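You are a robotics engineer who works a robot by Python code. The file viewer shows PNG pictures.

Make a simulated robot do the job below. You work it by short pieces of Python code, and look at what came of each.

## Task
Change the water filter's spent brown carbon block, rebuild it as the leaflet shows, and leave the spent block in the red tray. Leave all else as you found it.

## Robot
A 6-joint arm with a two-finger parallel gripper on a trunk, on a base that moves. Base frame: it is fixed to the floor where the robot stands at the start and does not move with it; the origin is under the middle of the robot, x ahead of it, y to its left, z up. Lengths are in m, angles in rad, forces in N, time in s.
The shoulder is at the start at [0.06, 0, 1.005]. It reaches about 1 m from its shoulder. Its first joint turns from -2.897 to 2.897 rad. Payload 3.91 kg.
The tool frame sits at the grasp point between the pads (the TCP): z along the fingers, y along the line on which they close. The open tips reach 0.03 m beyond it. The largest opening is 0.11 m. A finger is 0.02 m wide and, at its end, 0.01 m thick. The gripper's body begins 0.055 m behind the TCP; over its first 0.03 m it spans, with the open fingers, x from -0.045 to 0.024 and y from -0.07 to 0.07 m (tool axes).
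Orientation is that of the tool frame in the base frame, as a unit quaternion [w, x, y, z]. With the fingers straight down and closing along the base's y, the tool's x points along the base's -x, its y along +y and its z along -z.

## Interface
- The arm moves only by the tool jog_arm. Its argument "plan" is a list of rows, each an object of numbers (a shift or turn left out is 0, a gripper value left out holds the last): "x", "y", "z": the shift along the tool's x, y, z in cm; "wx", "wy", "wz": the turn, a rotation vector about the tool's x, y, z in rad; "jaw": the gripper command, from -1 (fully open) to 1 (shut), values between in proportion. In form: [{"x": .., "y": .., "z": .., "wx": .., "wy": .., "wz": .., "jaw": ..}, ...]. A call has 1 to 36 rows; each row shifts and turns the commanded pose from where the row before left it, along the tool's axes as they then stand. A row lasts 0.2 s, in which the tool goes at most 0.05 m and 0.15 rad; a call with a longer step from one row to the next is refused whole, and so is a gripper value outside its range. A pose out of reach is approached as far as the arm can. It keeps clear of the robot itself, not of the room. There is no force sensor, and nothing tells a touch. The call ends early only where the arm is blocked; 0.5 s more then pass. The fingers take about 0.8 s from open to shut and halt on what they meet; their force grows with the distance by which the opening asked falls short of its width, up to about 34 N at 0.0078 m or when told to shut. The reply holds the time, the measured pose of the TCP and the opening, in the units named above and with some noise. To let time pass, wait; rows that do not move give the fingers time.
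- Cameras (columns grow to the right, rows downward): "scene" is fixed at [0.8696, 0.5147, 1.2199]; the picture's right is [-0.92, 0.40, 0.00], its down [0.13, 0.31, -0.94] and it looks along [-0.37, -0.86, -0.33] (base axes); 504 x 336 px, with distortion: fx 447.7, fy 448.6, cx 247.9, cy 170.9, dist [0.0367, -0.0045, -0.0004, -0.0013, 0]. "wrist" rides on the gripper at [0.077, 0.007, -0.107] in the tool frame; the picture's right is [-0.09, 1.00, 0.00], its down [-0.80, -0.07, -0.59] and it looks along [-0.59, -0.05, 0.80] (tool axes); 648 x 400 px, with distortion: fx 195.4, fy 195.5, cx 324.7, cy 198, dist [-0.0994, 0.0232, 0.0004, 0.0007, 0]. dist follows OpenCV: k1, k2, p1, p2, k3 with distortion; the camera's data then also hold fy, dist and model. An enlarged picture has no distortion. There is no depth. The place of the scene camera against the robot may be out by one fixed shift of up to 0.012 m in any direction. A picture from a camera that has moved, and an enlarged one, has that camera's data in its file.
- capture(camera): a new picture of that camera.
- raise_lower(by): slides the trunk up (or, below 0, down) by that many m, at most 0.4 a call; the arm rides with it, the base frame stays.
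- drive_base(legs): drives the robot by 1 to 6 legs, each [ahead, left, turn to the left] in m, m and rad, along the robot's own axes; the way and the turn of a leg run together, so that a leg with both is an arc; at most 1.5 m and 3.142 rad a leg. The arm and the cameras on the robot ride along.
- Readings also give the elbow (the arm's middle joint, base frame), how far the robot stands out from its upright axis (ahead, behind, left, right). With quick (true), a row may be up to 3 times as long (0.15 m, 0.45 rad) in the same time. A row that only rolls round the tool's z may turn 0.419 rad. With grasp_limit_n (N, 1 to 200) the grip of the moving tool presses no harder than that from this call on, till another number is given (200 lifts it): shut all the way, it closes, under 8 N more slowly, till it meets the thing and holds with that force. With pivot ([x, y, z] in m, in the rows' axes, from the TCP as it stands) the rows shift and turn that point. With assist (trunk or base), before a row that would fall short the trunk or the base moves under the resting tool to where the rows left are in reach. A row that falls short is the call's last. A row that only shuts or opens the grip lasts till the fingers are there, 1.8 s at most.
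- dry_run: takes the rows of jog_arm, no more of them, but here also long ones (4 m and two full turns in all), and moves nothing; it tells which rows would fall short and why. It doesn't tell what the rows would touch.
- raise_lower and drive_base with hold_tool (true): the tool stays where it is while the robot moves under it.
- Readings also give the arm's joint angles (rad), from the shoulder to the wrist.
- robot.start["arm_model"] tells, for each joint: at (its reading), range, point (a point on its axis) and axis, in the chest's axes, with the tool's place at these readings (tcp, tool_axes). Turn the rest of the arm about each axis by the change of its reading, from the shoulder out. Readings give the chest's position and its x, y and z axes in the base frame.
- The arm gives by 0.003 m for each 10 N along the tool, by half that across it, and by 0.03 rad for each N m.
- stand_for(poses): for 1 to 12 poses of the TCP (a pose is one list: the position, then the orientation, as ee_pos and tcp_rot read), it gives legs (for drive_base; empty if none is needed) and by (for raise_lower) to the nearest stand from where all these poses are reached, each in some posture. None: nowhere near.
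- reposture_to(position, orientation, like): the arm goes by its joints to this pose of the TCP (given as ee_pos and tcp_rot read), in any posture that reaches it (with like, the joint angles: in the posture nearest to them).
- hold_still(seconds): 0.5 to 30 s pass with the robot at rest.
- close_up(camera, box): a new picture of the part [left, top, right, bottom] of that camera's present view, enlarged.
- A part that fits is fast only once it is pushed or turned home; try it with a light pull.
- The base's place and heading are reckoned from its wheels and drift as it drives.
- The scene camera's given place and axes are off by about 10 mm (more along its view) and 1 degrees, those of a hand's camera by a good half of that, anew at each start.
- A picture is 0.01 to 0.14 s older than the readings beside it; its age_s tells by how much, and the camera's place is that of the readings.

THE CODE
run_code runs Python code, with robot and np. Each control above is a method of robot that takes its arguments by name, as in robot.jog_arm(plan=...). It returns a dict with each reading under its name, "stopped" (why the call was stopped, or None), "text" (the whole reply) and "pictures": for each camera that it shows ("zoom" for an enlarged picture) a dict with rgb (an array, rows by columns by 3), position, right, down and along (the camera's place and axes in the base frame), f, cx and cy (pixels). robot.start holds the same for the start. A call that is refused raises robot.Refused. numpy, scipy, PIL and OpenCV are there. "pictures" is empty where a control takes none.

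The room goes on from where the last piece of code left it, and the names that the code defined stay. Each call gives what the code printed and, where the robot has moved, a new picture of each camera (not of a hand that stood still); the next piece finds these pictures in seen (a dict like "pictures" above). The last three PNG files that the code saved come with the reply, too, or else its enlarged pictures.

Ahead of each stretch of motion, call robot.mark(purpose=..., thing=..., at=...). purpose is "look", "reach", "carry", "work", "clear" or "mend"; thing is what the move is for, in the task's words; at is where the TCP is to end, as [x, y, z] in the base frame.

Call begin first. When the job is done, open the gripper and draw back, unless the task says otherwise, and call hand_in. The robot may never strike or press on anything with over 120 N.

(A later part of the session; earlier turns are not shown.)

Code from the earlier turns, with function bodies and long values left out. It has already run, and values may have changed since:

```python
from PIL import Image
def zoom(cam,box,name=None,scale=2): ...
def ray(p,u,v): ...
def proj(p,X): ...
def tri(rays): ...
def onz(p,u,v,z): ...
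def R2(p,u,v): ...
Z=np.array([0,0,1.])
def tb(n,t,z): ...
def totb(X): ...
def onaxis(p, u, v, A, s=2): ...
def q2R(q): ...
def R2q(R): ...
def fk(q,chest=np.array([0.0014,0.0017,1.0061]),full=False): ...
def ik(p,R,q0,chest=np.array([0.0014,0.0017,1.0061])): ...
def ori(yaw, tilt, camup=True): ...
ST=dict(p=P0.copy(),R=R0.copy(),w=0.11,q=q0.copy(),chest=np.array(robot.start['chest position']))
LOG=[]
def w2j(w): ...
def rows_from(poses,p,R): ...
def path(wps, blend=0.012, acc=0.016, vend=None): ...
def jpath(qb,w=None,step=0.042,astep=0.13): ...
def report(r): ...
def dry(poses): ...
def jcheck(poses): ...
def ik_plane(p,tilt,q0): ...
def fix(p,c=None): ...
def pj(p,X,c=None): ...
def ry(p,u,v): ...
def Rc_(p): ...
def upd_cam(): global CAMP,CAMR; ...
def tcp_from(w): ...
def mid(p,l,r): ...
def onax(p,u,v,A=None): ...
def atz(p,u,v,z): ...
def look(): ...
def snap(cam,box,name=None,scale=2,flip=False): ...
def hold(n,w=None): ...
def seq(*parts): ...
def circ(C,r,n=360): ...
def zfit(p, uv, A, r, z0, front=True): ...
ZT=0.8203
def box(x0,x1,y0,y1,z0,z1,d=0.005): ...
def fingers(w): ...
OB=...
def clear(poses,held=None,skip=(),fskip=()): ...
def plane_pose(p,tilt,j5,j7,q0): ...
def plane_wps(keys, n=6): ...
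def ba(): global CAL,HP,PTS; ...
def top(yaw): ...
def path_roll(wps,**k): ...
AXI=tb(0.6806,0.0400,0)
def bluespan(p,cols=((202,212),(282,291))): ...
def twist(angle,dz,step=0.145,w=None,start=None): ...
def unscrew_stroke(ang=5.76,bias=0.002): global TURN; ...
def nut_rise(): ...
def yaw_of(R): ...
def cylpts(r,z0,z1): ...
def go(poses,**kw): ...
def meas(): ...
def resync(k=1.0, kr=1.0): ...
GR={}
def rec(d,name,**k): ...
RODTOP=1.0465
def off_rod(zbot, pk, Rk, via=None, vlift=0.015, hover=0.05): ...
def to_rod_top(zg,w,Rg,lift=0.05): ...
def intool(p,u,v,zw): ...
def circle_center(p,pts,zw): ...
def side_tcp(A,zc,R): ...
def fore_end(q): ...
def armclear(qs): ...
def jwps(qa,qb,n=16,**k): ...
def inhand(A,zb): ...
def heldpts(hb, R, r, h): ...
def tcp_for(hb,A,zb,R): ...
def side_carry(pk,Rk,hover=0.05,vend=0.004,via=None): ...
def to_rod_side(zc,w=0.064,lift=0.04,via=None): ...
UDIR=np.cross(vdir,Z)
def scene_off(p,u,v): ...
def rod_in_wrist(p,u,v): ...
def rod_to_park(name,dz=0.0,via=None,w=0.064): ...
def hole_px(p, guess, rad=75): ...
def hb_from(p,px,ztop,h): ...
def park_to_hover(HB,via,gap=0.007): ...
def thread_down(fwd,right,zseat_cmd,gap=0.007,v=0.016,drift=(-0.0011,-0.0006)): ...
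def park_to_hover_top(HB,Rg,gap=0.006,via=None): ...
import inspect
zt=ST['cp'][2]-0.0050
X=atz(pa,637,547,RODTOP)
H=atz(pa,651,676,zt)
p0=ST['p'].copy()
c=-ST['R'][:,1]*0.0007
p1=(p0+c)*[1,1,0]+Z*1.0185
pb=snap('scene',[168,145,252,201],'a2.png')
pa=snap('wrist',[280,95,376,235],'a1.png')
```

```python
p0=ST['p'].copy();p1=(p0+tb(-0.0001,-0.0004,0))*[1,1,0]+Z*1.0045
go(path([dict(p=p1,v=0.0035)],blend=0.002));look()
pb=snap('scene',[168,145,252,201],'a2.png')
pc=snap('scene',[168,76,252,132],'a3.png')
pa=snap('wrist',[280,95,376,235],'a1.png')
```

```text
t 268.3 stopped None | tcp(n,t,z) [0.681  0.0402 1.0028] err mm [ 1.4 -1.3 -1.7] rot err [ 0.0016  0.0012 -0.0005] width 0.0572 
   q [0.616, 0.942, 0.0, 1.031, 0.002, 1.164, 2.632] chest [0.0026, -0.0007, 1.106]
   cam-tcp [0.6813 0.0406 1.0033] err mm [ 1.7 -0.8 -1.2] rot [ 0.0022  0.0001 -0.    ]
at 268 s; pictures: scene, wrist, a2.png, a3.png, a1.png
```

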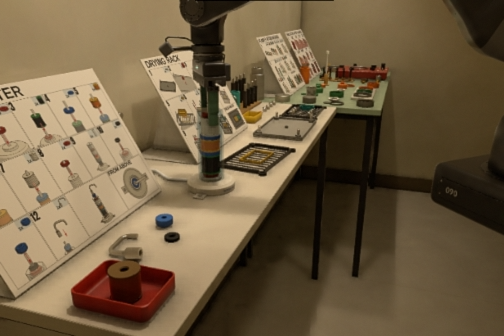

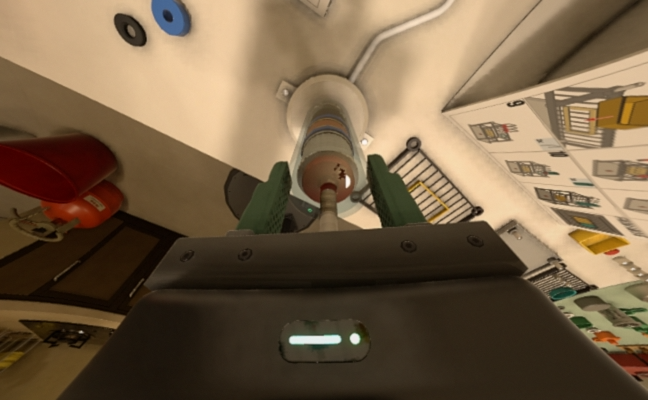

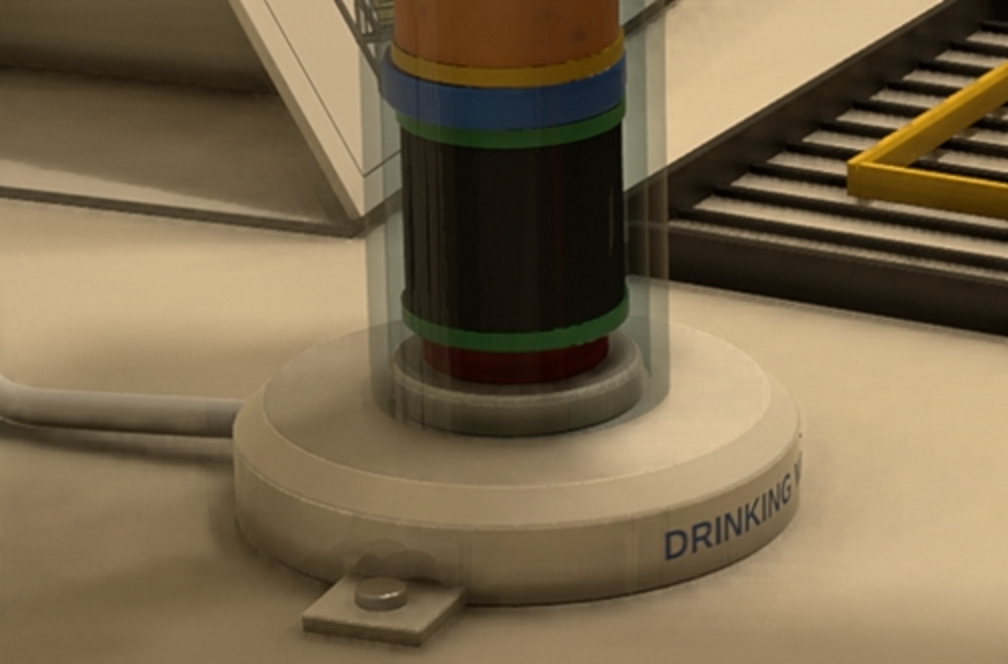

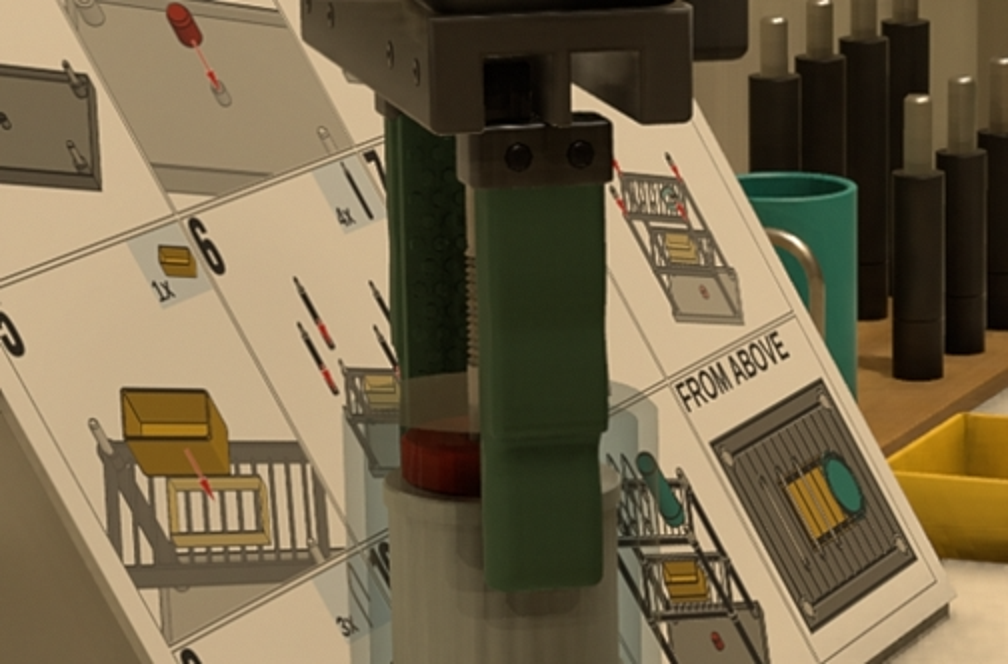

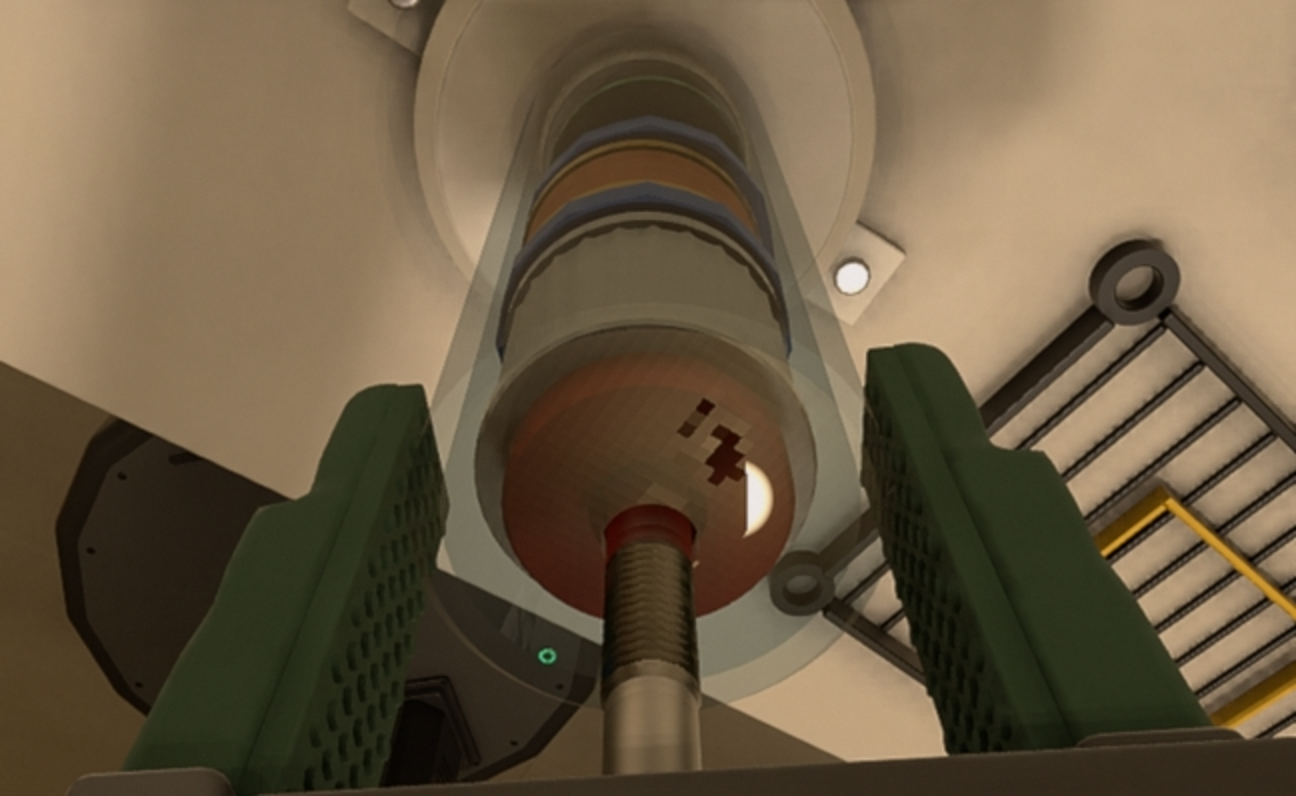

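```python
print(scene_off(pb,520,387),scene_off(pc,502,410))
g=GR['housing']['simg'];g2=GR['washer']['simg']
def up(p,s=2): 
    im=Image.fromarray(p['rgb']);return im.resize((im.width*s,im.height*s),Image.BICUBIC)
up(g).save('a1.png');up(g2).save('a2.png')
s0=robot.start['pictures']['scene']['rgb'];s1=robot.capture(camera='scene')['pictures']['scene']['rgb']
A=Image.fromarray(np.hstack([s0[150:200,180:240],s1[150:200,180:240]])).resize((1200,500),Image.BICUBIC);A.save('a3.png')
print([f for f in __import__('os').listdir('.') if f.endswith('.png')][:400])
```

```text
(np.float64(0.0009953842018616934), np.float64(0.8431513022021727)) (np.float64(0.001025410779597688), np.float64(0.9995869644537532))
['a1.png', 'a3.png', 'a2.png', 'a.png', 'c.png', 'b.png']
at 268 s; pictures: a1.png, a2.png, a3.png
```

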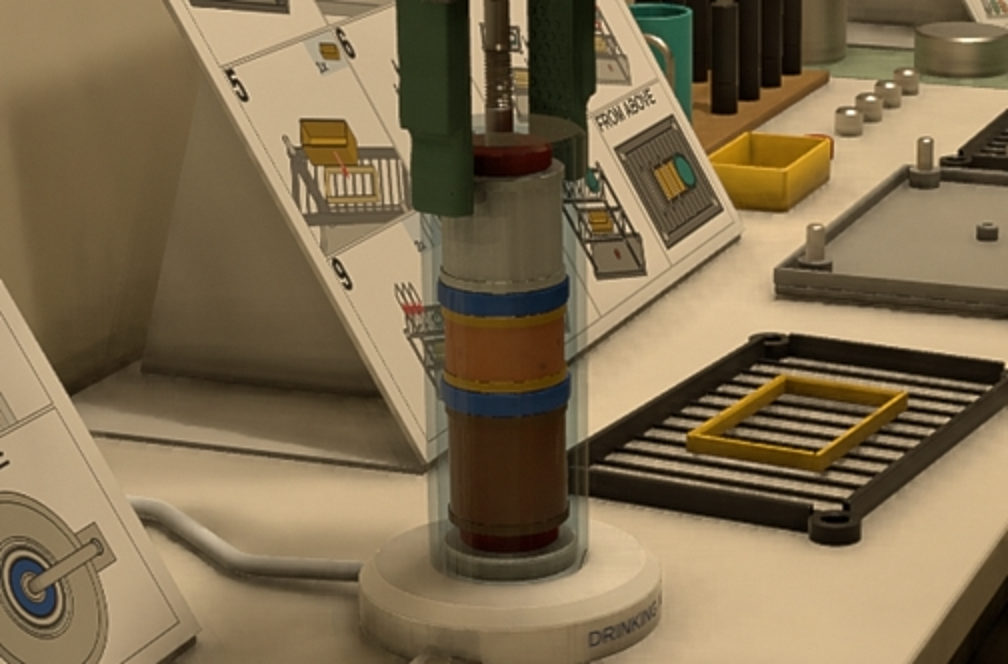

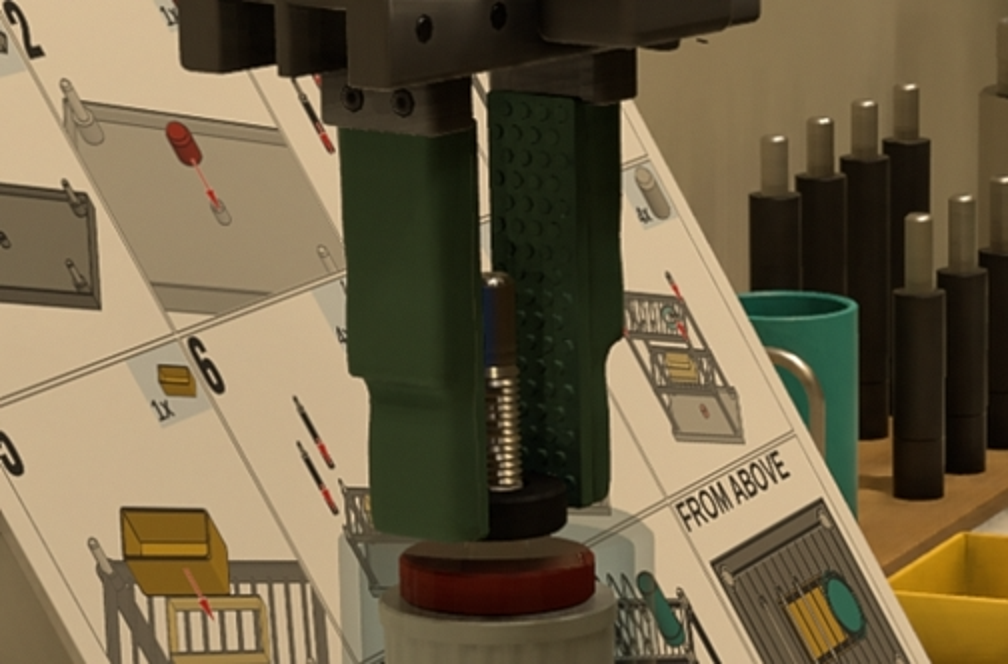

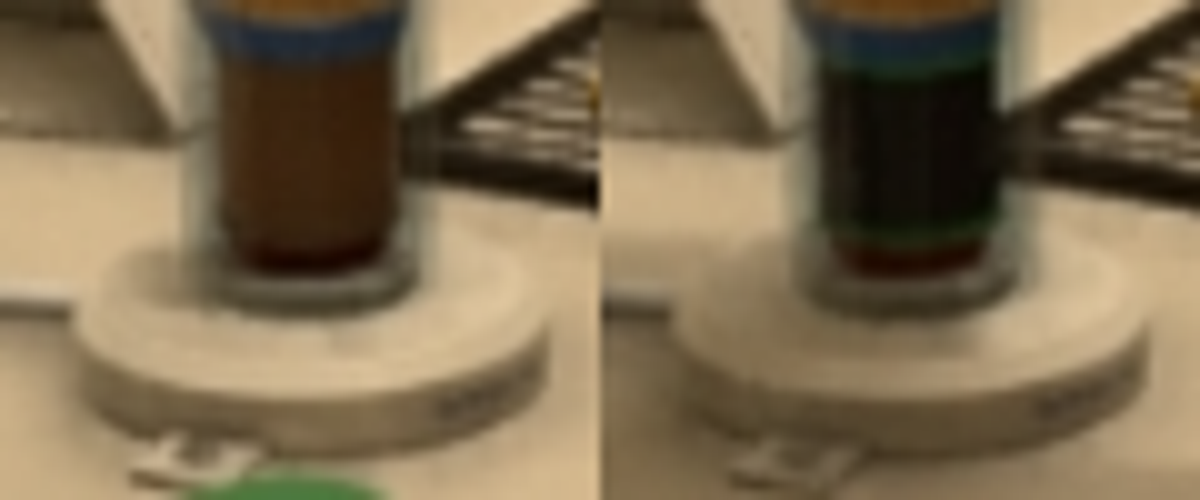

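```python
OB['stack']=(0.6806,0.04,0.030,1.0004)
p0=ST['p'].copy()
robot.mark(purpose='clear',thing='clear housing',at=list(p0+Z*0.08))
go(seq(hold(2,0.072)))
RW=top(-62);pg=tb(0.6553,0.2955,0.8522)
d=(pg-p0)*[1,1,0];d/=np.linalg.norm(d)
wps=[dict(p=p0+Z*0.03,v=0.014,w=0.072),dict(p=p0+Z*0.092,v=0.03,w=0.072),dict(p=p0+Z*0.092+d*0.07,R=top(-128),w=0.065),dict(p=pg-d*0.06+Z*0.16,R=top(-85),w=0.05),dict(p=pg+Z*0.065,R=RW,w=0.042),dict(p=pg+Z*0.012,v=0.025),dict(p=pg,v=0.005)]
ps=path(wps);clear(ps);qs=jcheck(ps);armclear(qs)
look();pc=snap('scene',[168,76,252,132],'a3.png')
```

```text
t 269.8 stopped None | tcp(n,t,z) [0.6807 0.04   1.0028] err mm [ 1.1 -1.4 -1.7] rot err [ 0.0044  0.0009 -0.0005] width 0.0718 
   q [0.618, 0.942, 0.0, 1.031, 0.003, 1.166, 2.632] chest [0.0025, -0.0006, 1.1061]
rows 22 {'body-rod': (0.0166, 0), 'fing-rod': (0.0217, 5), 'fing-stack': (0.0043, 1), 'fing-spout': (-0.0103, 21), 'fing-washer': (0.0066, 21), 'fing-table': (0.0019, 21)}
rows 22 min [ 0.22  0.84  0.    0.95 -0.    0.97  1.58] max [ 0.61  1.22  0.    1.03 -0.    1.35  2.64] step [0.05 0.05 0.   0.03 0.   0.06 0.1 ]
{}
   cam-tcp [0.681  0.0405 1.0033] err mm [ 1.4 -1.  -1.2] rot [0.0024 0.0012 0.0001]
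at 270 s; pictures: scene, wrist, a3.png
```

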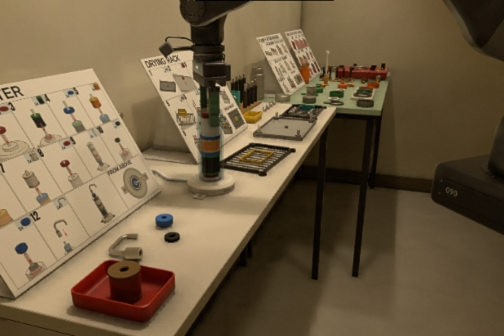

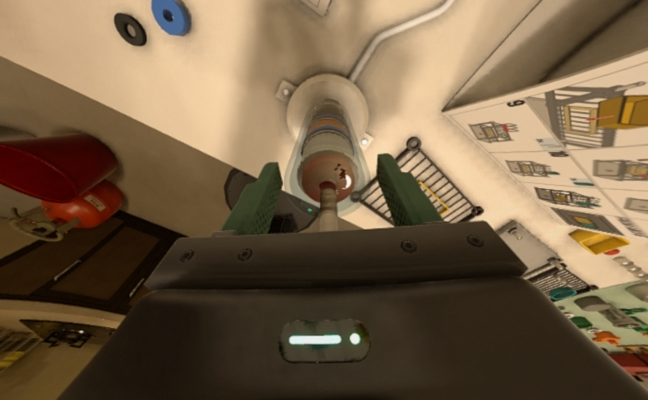

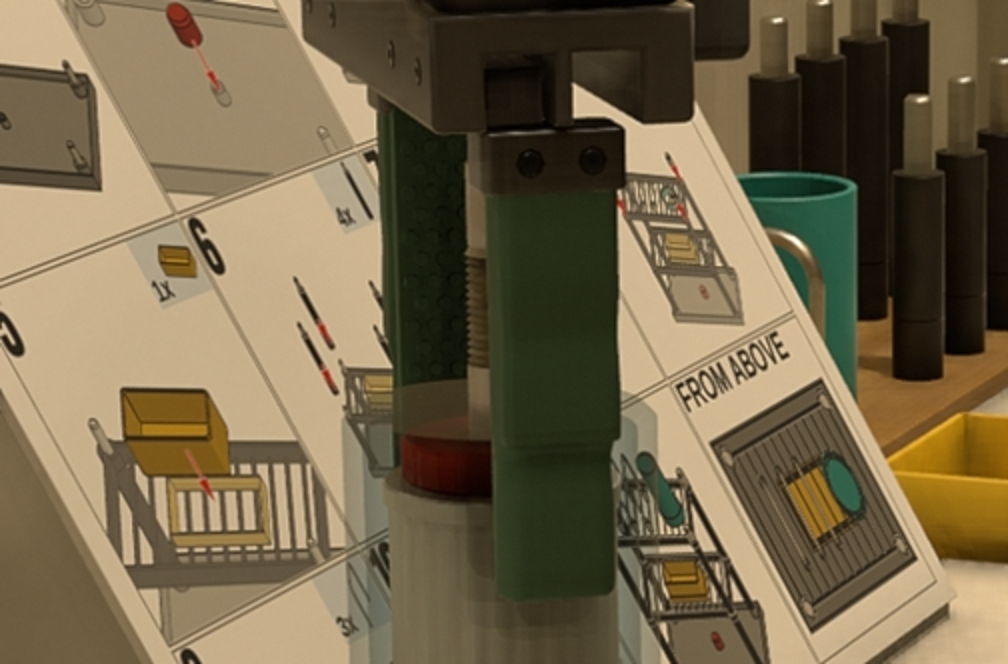

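```python
ps_=snap('scene',[96,204,192,268],'a1.png')
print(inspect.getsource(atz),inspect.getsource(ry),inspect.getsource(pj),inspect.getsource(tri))
print([ (i,list(r.get('pictures',{}).keys())) for i,r in enumerate(LOG[-10:])])
```

```text
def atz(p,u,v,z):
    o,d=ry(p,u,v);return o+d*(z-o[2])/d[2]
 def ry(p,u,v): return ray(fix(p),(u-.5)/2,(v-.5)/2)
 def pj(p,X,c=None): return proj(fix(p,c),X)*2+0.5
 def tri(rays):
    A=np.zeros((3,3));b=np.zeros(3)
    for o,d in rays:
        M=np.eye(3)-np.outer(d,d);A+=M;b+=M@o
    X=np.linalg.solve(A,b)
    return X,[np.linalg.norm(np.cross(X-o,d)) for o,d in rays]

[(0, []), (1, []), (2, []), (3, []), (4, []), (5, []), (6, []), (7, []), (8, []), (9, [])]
at 270 s; pictures: a1.png
```

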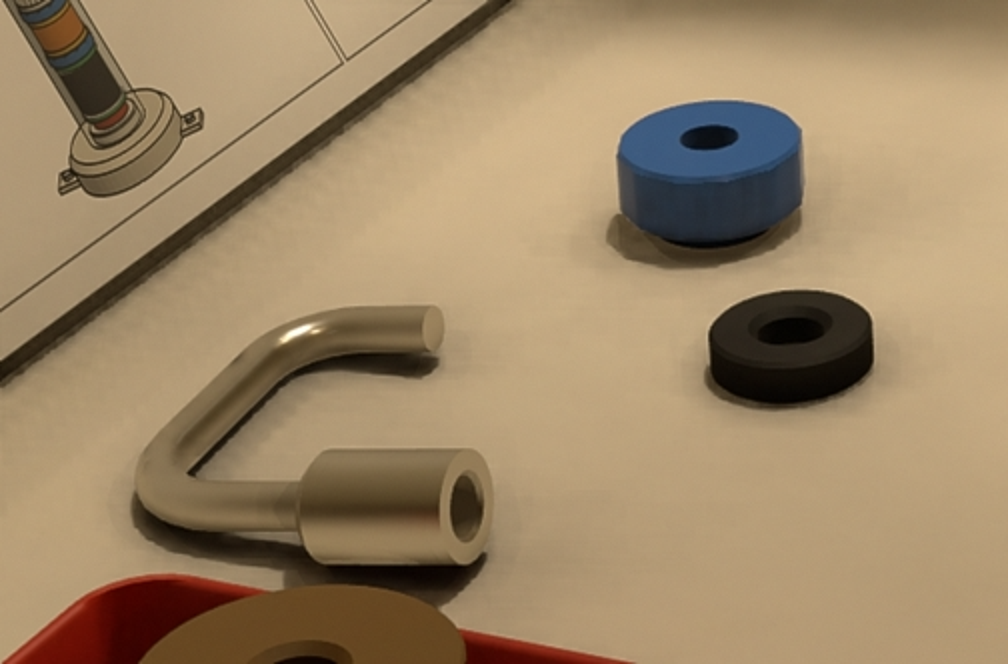

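```python
print('spout end',totb(atz(ps_,433,328,ZT+0.008)),'hole',totb(atz(ps_,466,506,ZT+0.0095)),'washer',totb(atz(ps_,790,325,0.8275)),'nut',totb(atz(ps_,710,137,0.837)))
print('bends',totb(atz(ps_,160,490,ZT+0.005)),totb(atz(ps_,310,330,ZT+0.006)))
OB.pop('spout');OB['spoutend']=(0.718,0.311,0.016,0.835);OB['collar']=(0.684,0.373,0.016,0.840);OB['pipe']=(0.735,0.345,0.035,0.835)
clear(ps)
```

```text
spout end [0.71362398 0.31569845 0.8283    ] hole [0.67667604 0.36954354 0.8298    ] washer [0.6565235  0.29485617 0.8275    ] nut [0.69408444 0.24945603 0.837     ]
bends [0.73050127 0.37310612 0.8253    ] [0.73545361 0.31944201 0.8263    ]
rows 22 {'body-rod': (0.0166, 0), 'fing-rod': (0.0217, 5), 'fing-stack': (0.0043, 1), 'fing-washer': (0.0066, 21), 'fing-spoutend': (0.0158, 21), 'fing-pipe': (0.0248, 21), 'fing-table': (0.0019, 21)}
at 270 s; pictures: none, as the robot has not moved
```

```python
robot.mark(purpose='reach',thing='black washer',at=list(pg))
go(ps);look()
pa=snap('wrist',[240,130,400,240],'a1.png')
pb=snap('scene',[120,196,216,260],'a2.png')
pc=snap('scene',[168,66,252,122],'a3.png')
```

```text
t 274.7 stopped None | tcp(n,t,z) [0.6558 0.2959 0.8507] err mm [ 0.5  0.4 -1.5] rot err [-0.0036  0.0027  0.0006] width 0.0418 
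   q [0.225, 1.218, 0.0, 0.942, 0.0, 0.983, 1.58] chest [0.0016, -0.0008, 1.1053]
   cam-tcp [0.6569 0.2952 0.8513] err mm [ 1.6 -0.3 -0.9] rot [-0.0012  0.0008 -0.0006]
at 275 s; pictures: scene, wrist, a1.png, a2.png, a3.png
```

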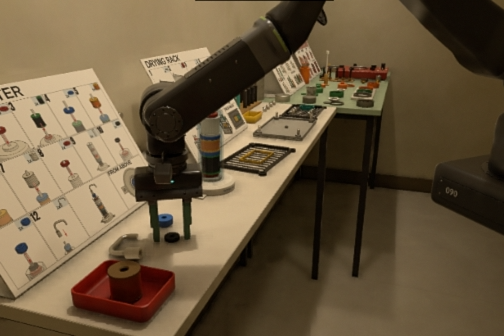

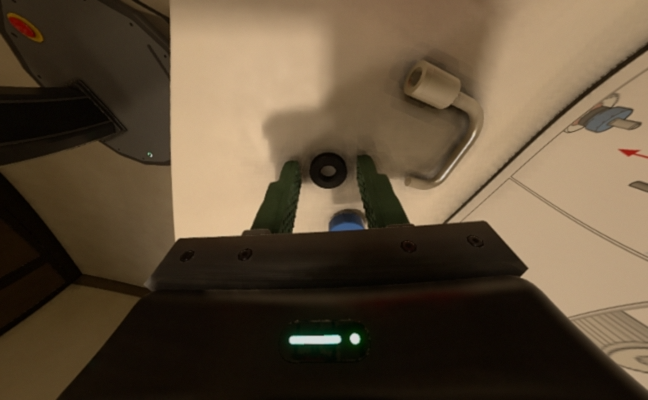

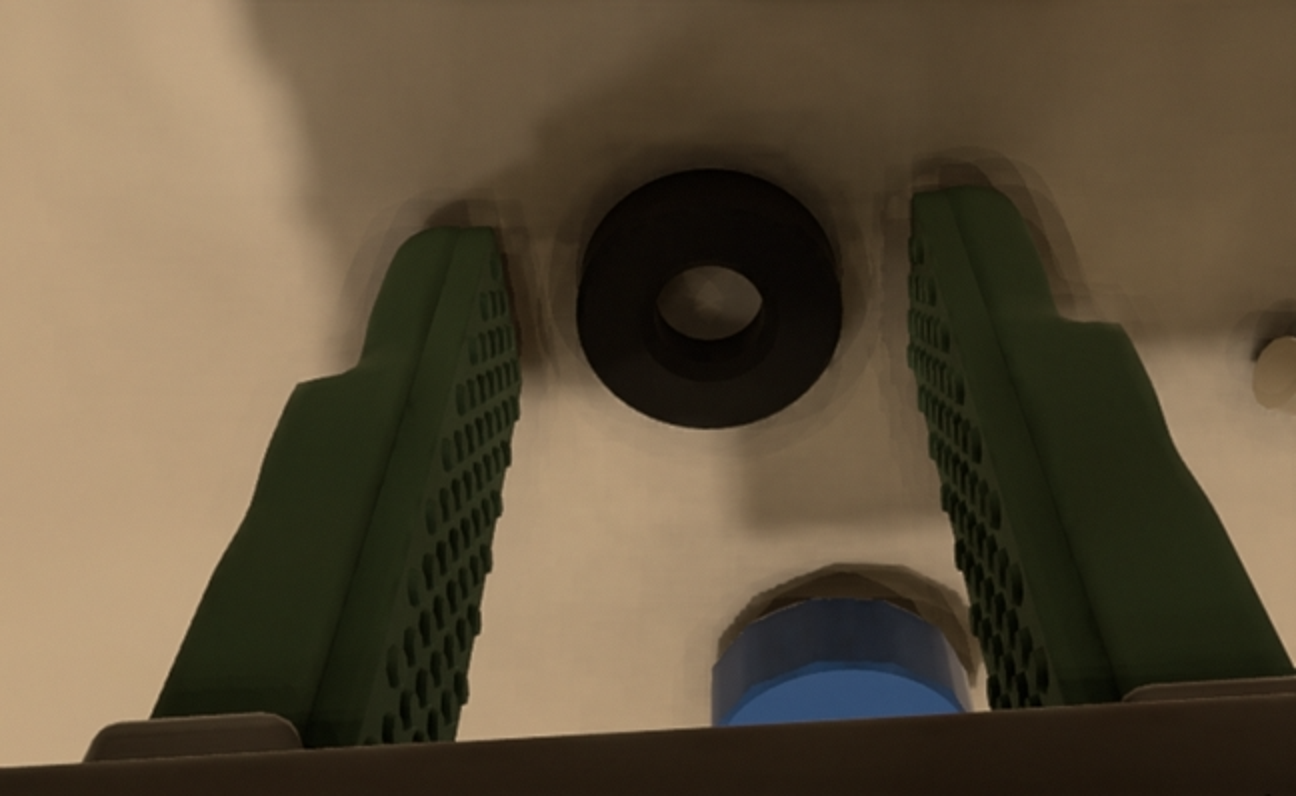

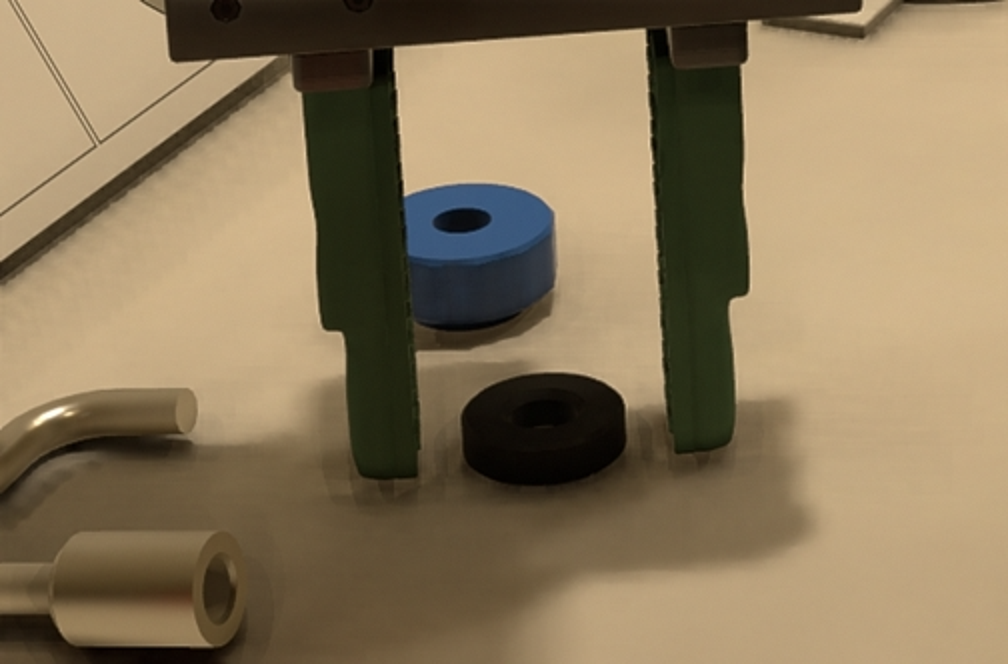

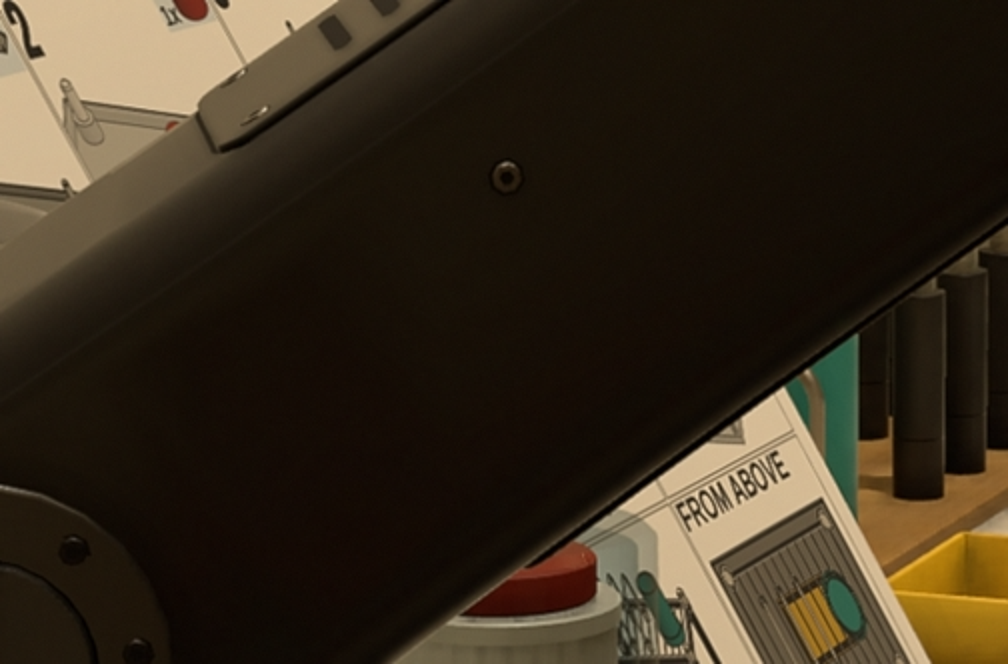

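```python
go(seq(hold(2,0.0)),grasp_limit_n=20);look()
pa=snap('wrist',[240,130,400,240],'a1.png')
pb=snap('scene',[120,196,216,260],'a2.png')
psp=snap('wrist',[380,40,510,200],'a3.png')
```

```text
t 276.2 stopped None | tcp(n,t,z) [0.6558 0.2964 0.8511] err mm [ 0.5  0.9 -1.1] rot err [ 0.      0.     -0.0009] width 0.0263 
   q [0.223, 1.216, 0.0, 0.944, 0.0, 0.977, 1.58] chest [0.0016, -0.0009, 1.1053]
   cam-tcp [0.6564 0.2965 0.8516] err mm [ 1.1  1.  -0.6] rot [-0.0003 -0.0003 -0.0029]
at 276 s; pictures: scene, wrist, a1.png, a2.png, a3.png
```

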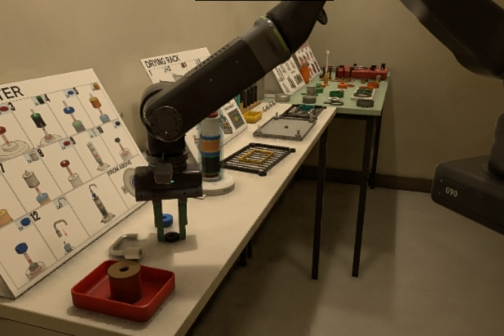

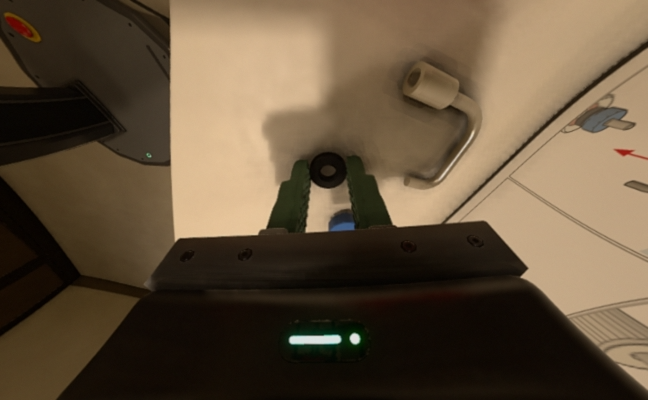

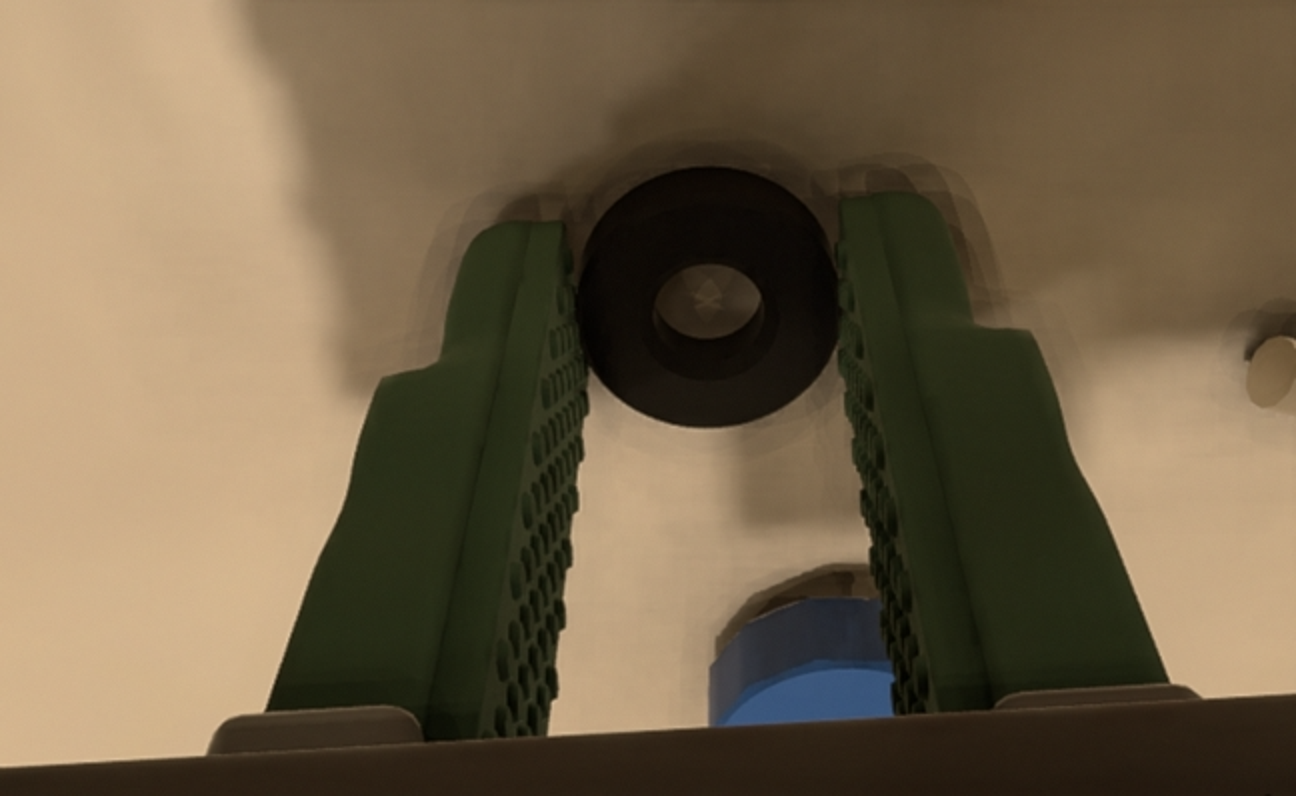

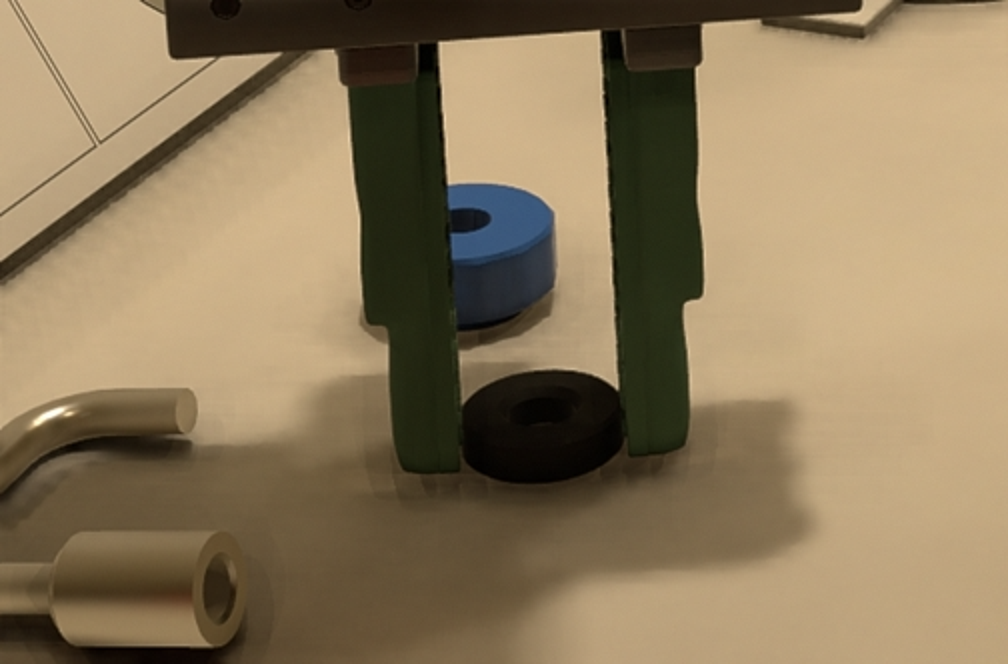

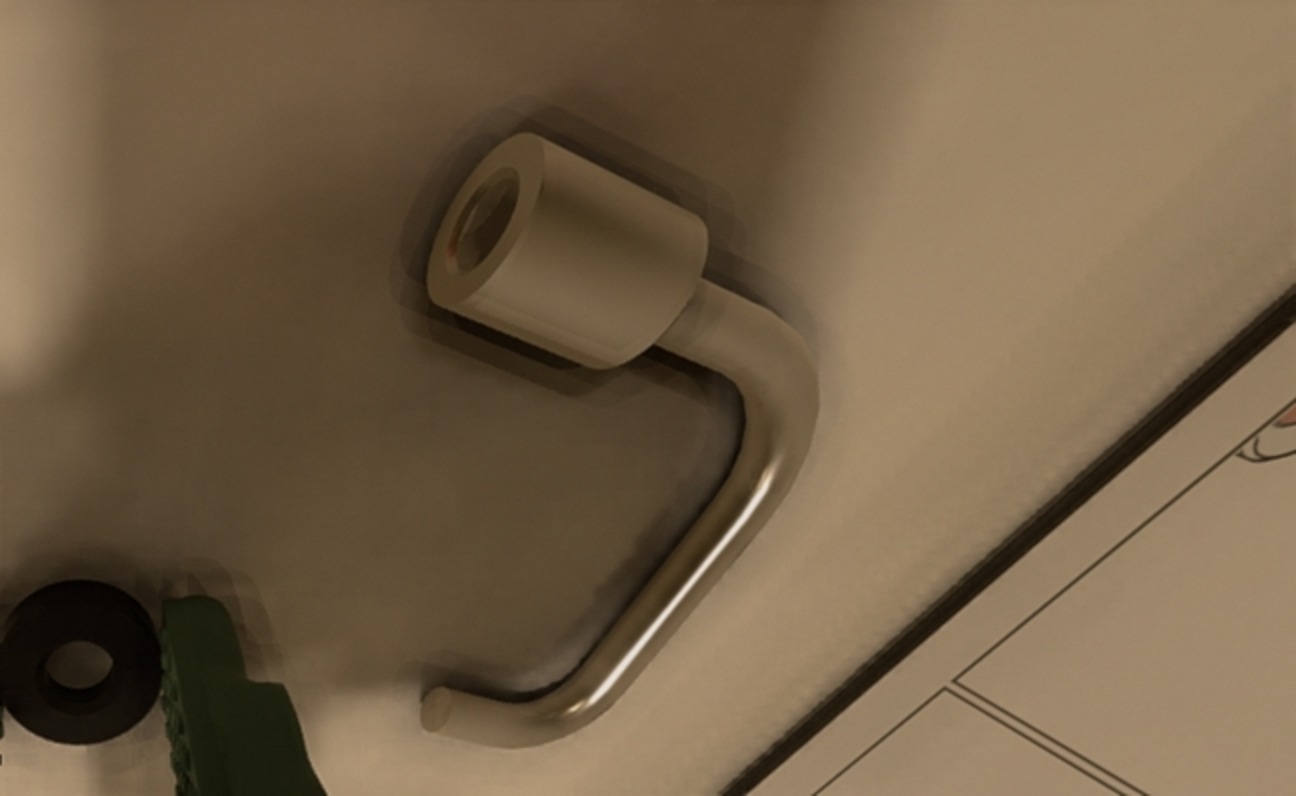

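```python
SPV=dict(w=psp,s=ps_)
HB=hb_from(pa,(708,321),0.8277,0.0072);print(HB)
C,r=circle_center(pa,[(579,312),(838,312),(708,427),(708,205)],0.8277);print(totb(C),r,pa['tR'].T@(C-pa['tp']))
HB=np.array([-0.0008,0,0.0308])
OB.pop('washer')
RT=top(22)
p0=ST['p'].copy();ph=tcp_for(HB,AXI,RODTOP+0.005,RT)+tb(-0.0005,0.0010,0.0012);d=(p0-ph)*[1,1,0];d/=np.linalg.norm(d)
wps=[dict(p=p0+Z*0.006,v=0.005),dict(p=p0+Z*0.05,v=0.03),dict(p=p0*[1,1,0]-d*0.05+Z*1.0,R=top(-25)),dict(p=ph+Z*0.022+d*0.085,R=top(15)),dict(p=ph+Z*0.022,v=0.025,R=RT),dict(p=ph,v=0.008)]
ps=path(wps);clear(ps,held=heldpts(HB,RT,0.014,0.007));qs=jcheck(ps);armclear(qs)
print(robot.dry_run(plan=rows_from(ps,ST['p'],ST['R']))['text'])
```

```text
[-0.00092843  0.00033606  0.03111999]
[0.65721112 0.29570636 0.8277    ] 0.013434993384596573 [-0.00104974  0.00036292  0.02392004]
rows 21 {'fing-rod': (0.0105, 20), 'fing-spoutend': (0.0225, 0), 'fing-table': (0.0034, 0), 'held-rod': (0.0105, 20), 'held-nut': (0.0281, 1), 'held-table': (0.0026, 0)}
rows 21 min [ 0.22  0.83  0.    0.94 -0.    0.98 -0.28] max [ 0.61  1.21  0.    0.98 -0.    1.37  1.58] step [0.04 0.04 0.   0.02 0.   0.04 0.16]
{}
every row is in reach
at 276 s; pictures: scene, wrist
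```

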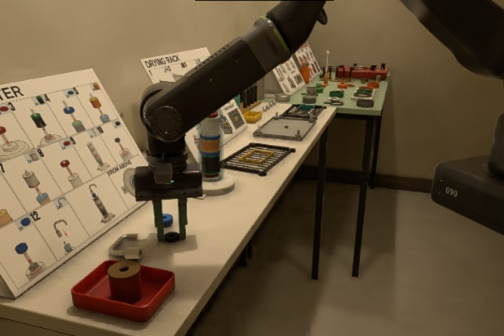

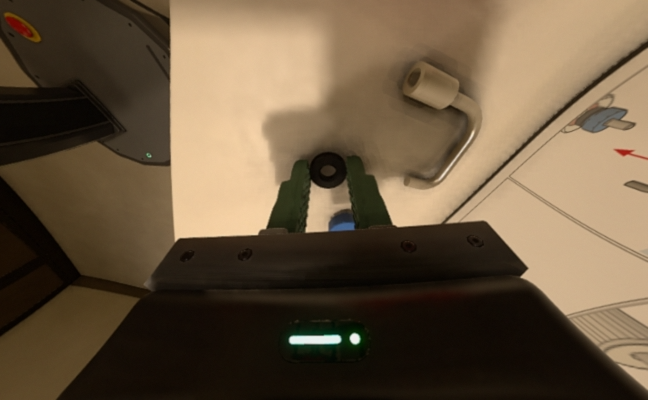

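```python
robot.mark(purpose='carry',thing='black washer',at=list(ph*[1,1,0]+Z*1.032))
go(ps);look()
pa=snap('wrist',[240,130,400,240],'a1.png')
pb=snap('scene',[168,66,252,122],'a2.png')
```

```text
t 280.9 stopped None | tcp(n,t,z) [0.6786 0.0404 1.0829] err mm [-0.7 -0.3 -0.6] rot err [ 0.001  -0.0017 -0.0012] width 0.0263 
   q [0.616, 0.853, 0.0, 0.962, 0.002, 1.323, -0.279] chest [0.0019, -0.0017, 1.1049]
   cam-tcp [0.6783 0.0422 1.0826] err mm [-1.1  1.5 -0.9] rot [ 0.0011 -0.0028 -0.0008]
at 281 s; pictures: scene, wrist, a1.png, a2.png
```

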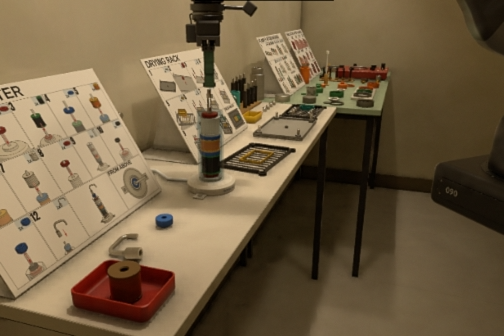

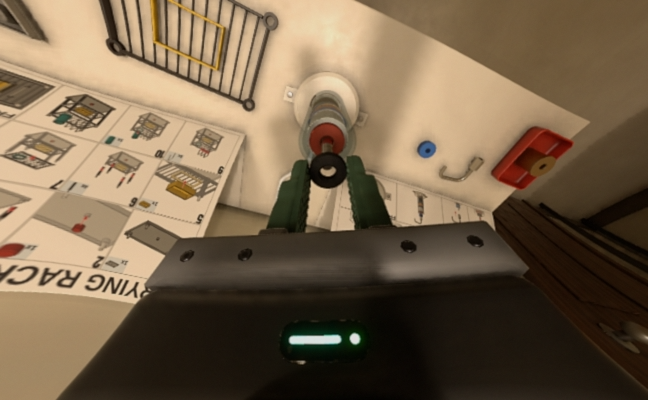

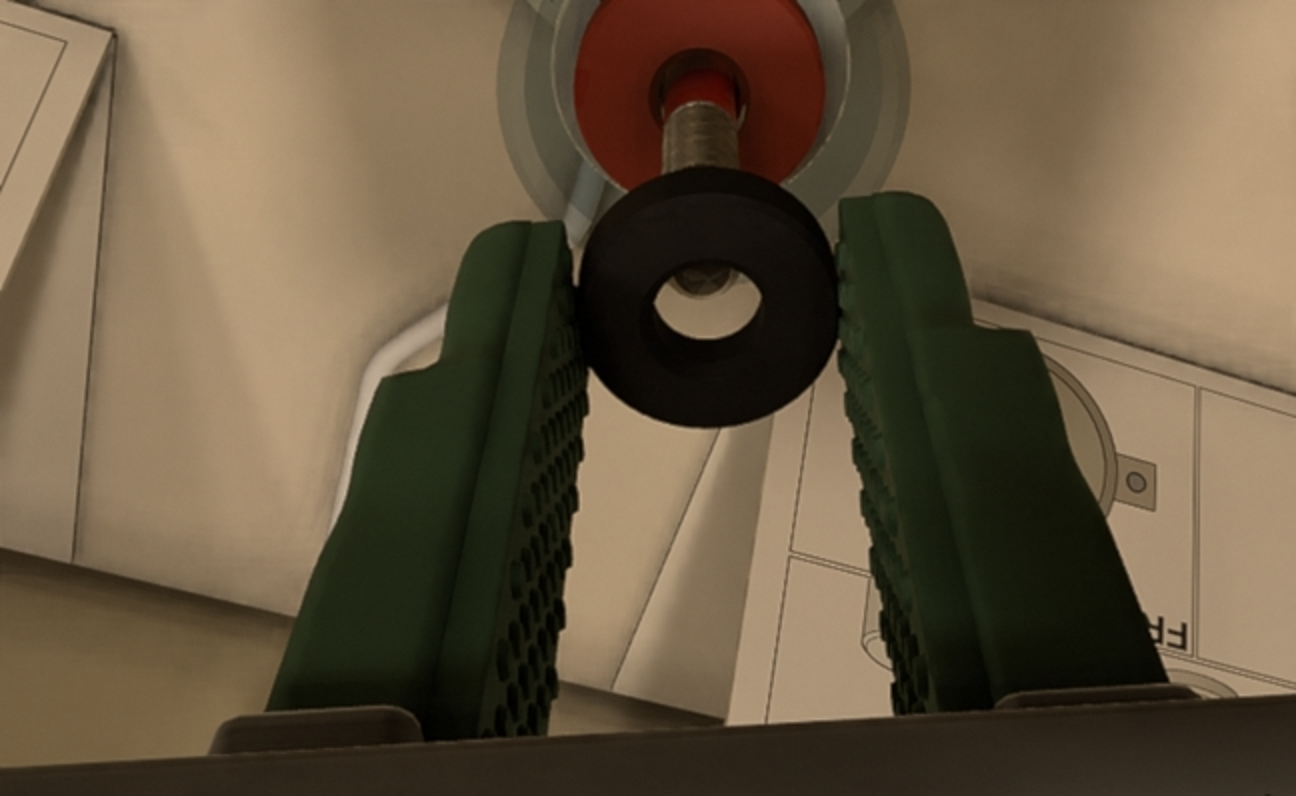

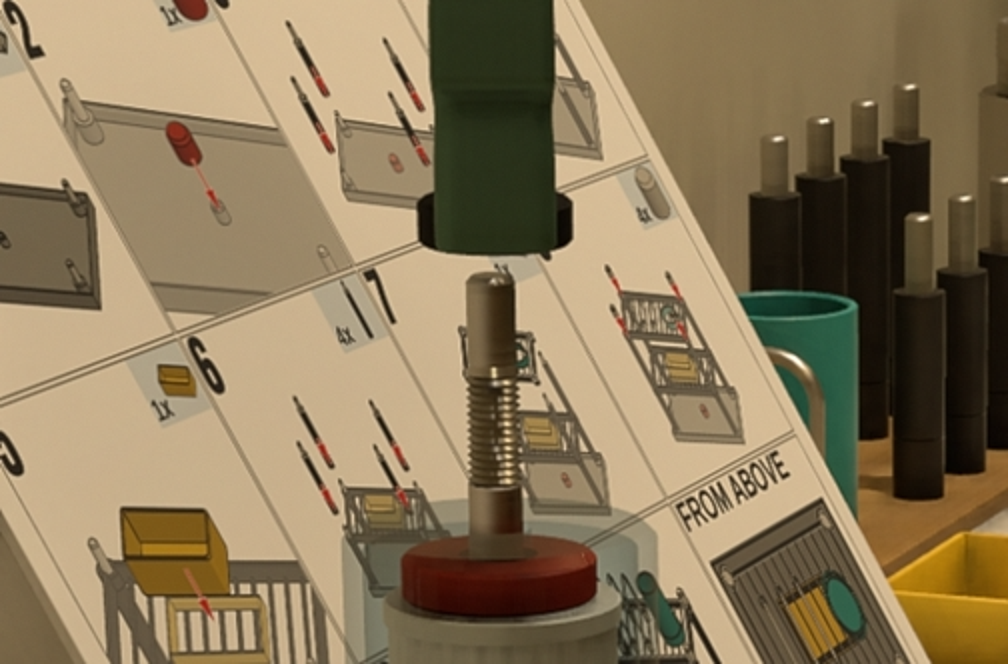

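```python
p0=ST['p'].copy();c=-UDIR*0.0008-ST['R'][:,1]*0.0002;pz=(p0+c)*[1,1,0]
ps=path([dict(p=p0+c-Z*0.002,v=0.003),dict(p=p0+c-Z*0.014,v=0.005),dict(p=pz+Z*1.039,v=0.012),dict(p=pz+Z*1.0322,v=0.004)],blend=0.002)
go(ps);look()
pa=snap('wrist',[240,130,400,240],'a1.png')
pb=snap('scene',[168,66,252,122],'a2.png')
```

```text
t 282.8 stopped None | tcp(n,t,z) [0.6798 0.0402 1.0308] err mm [-0.3 -0.6 -1.4] rot err [ 0.001  -0.0017 -0.0012] width 0.0263 
   q [0.616, 0.911, 0.0, 1.009, 0.002, 1.218, -0.281] chest [0.0018, -0.0016, 1.1049]
   cam-tcp [0.6809 0.0401 1.031 ] err mm [ 0.7 -0.7 -1.2] rot [ 0.0026 -0.0018 -0.0013]
at 283 s; pictures: scene, wrist, a1.png, a2.png
```

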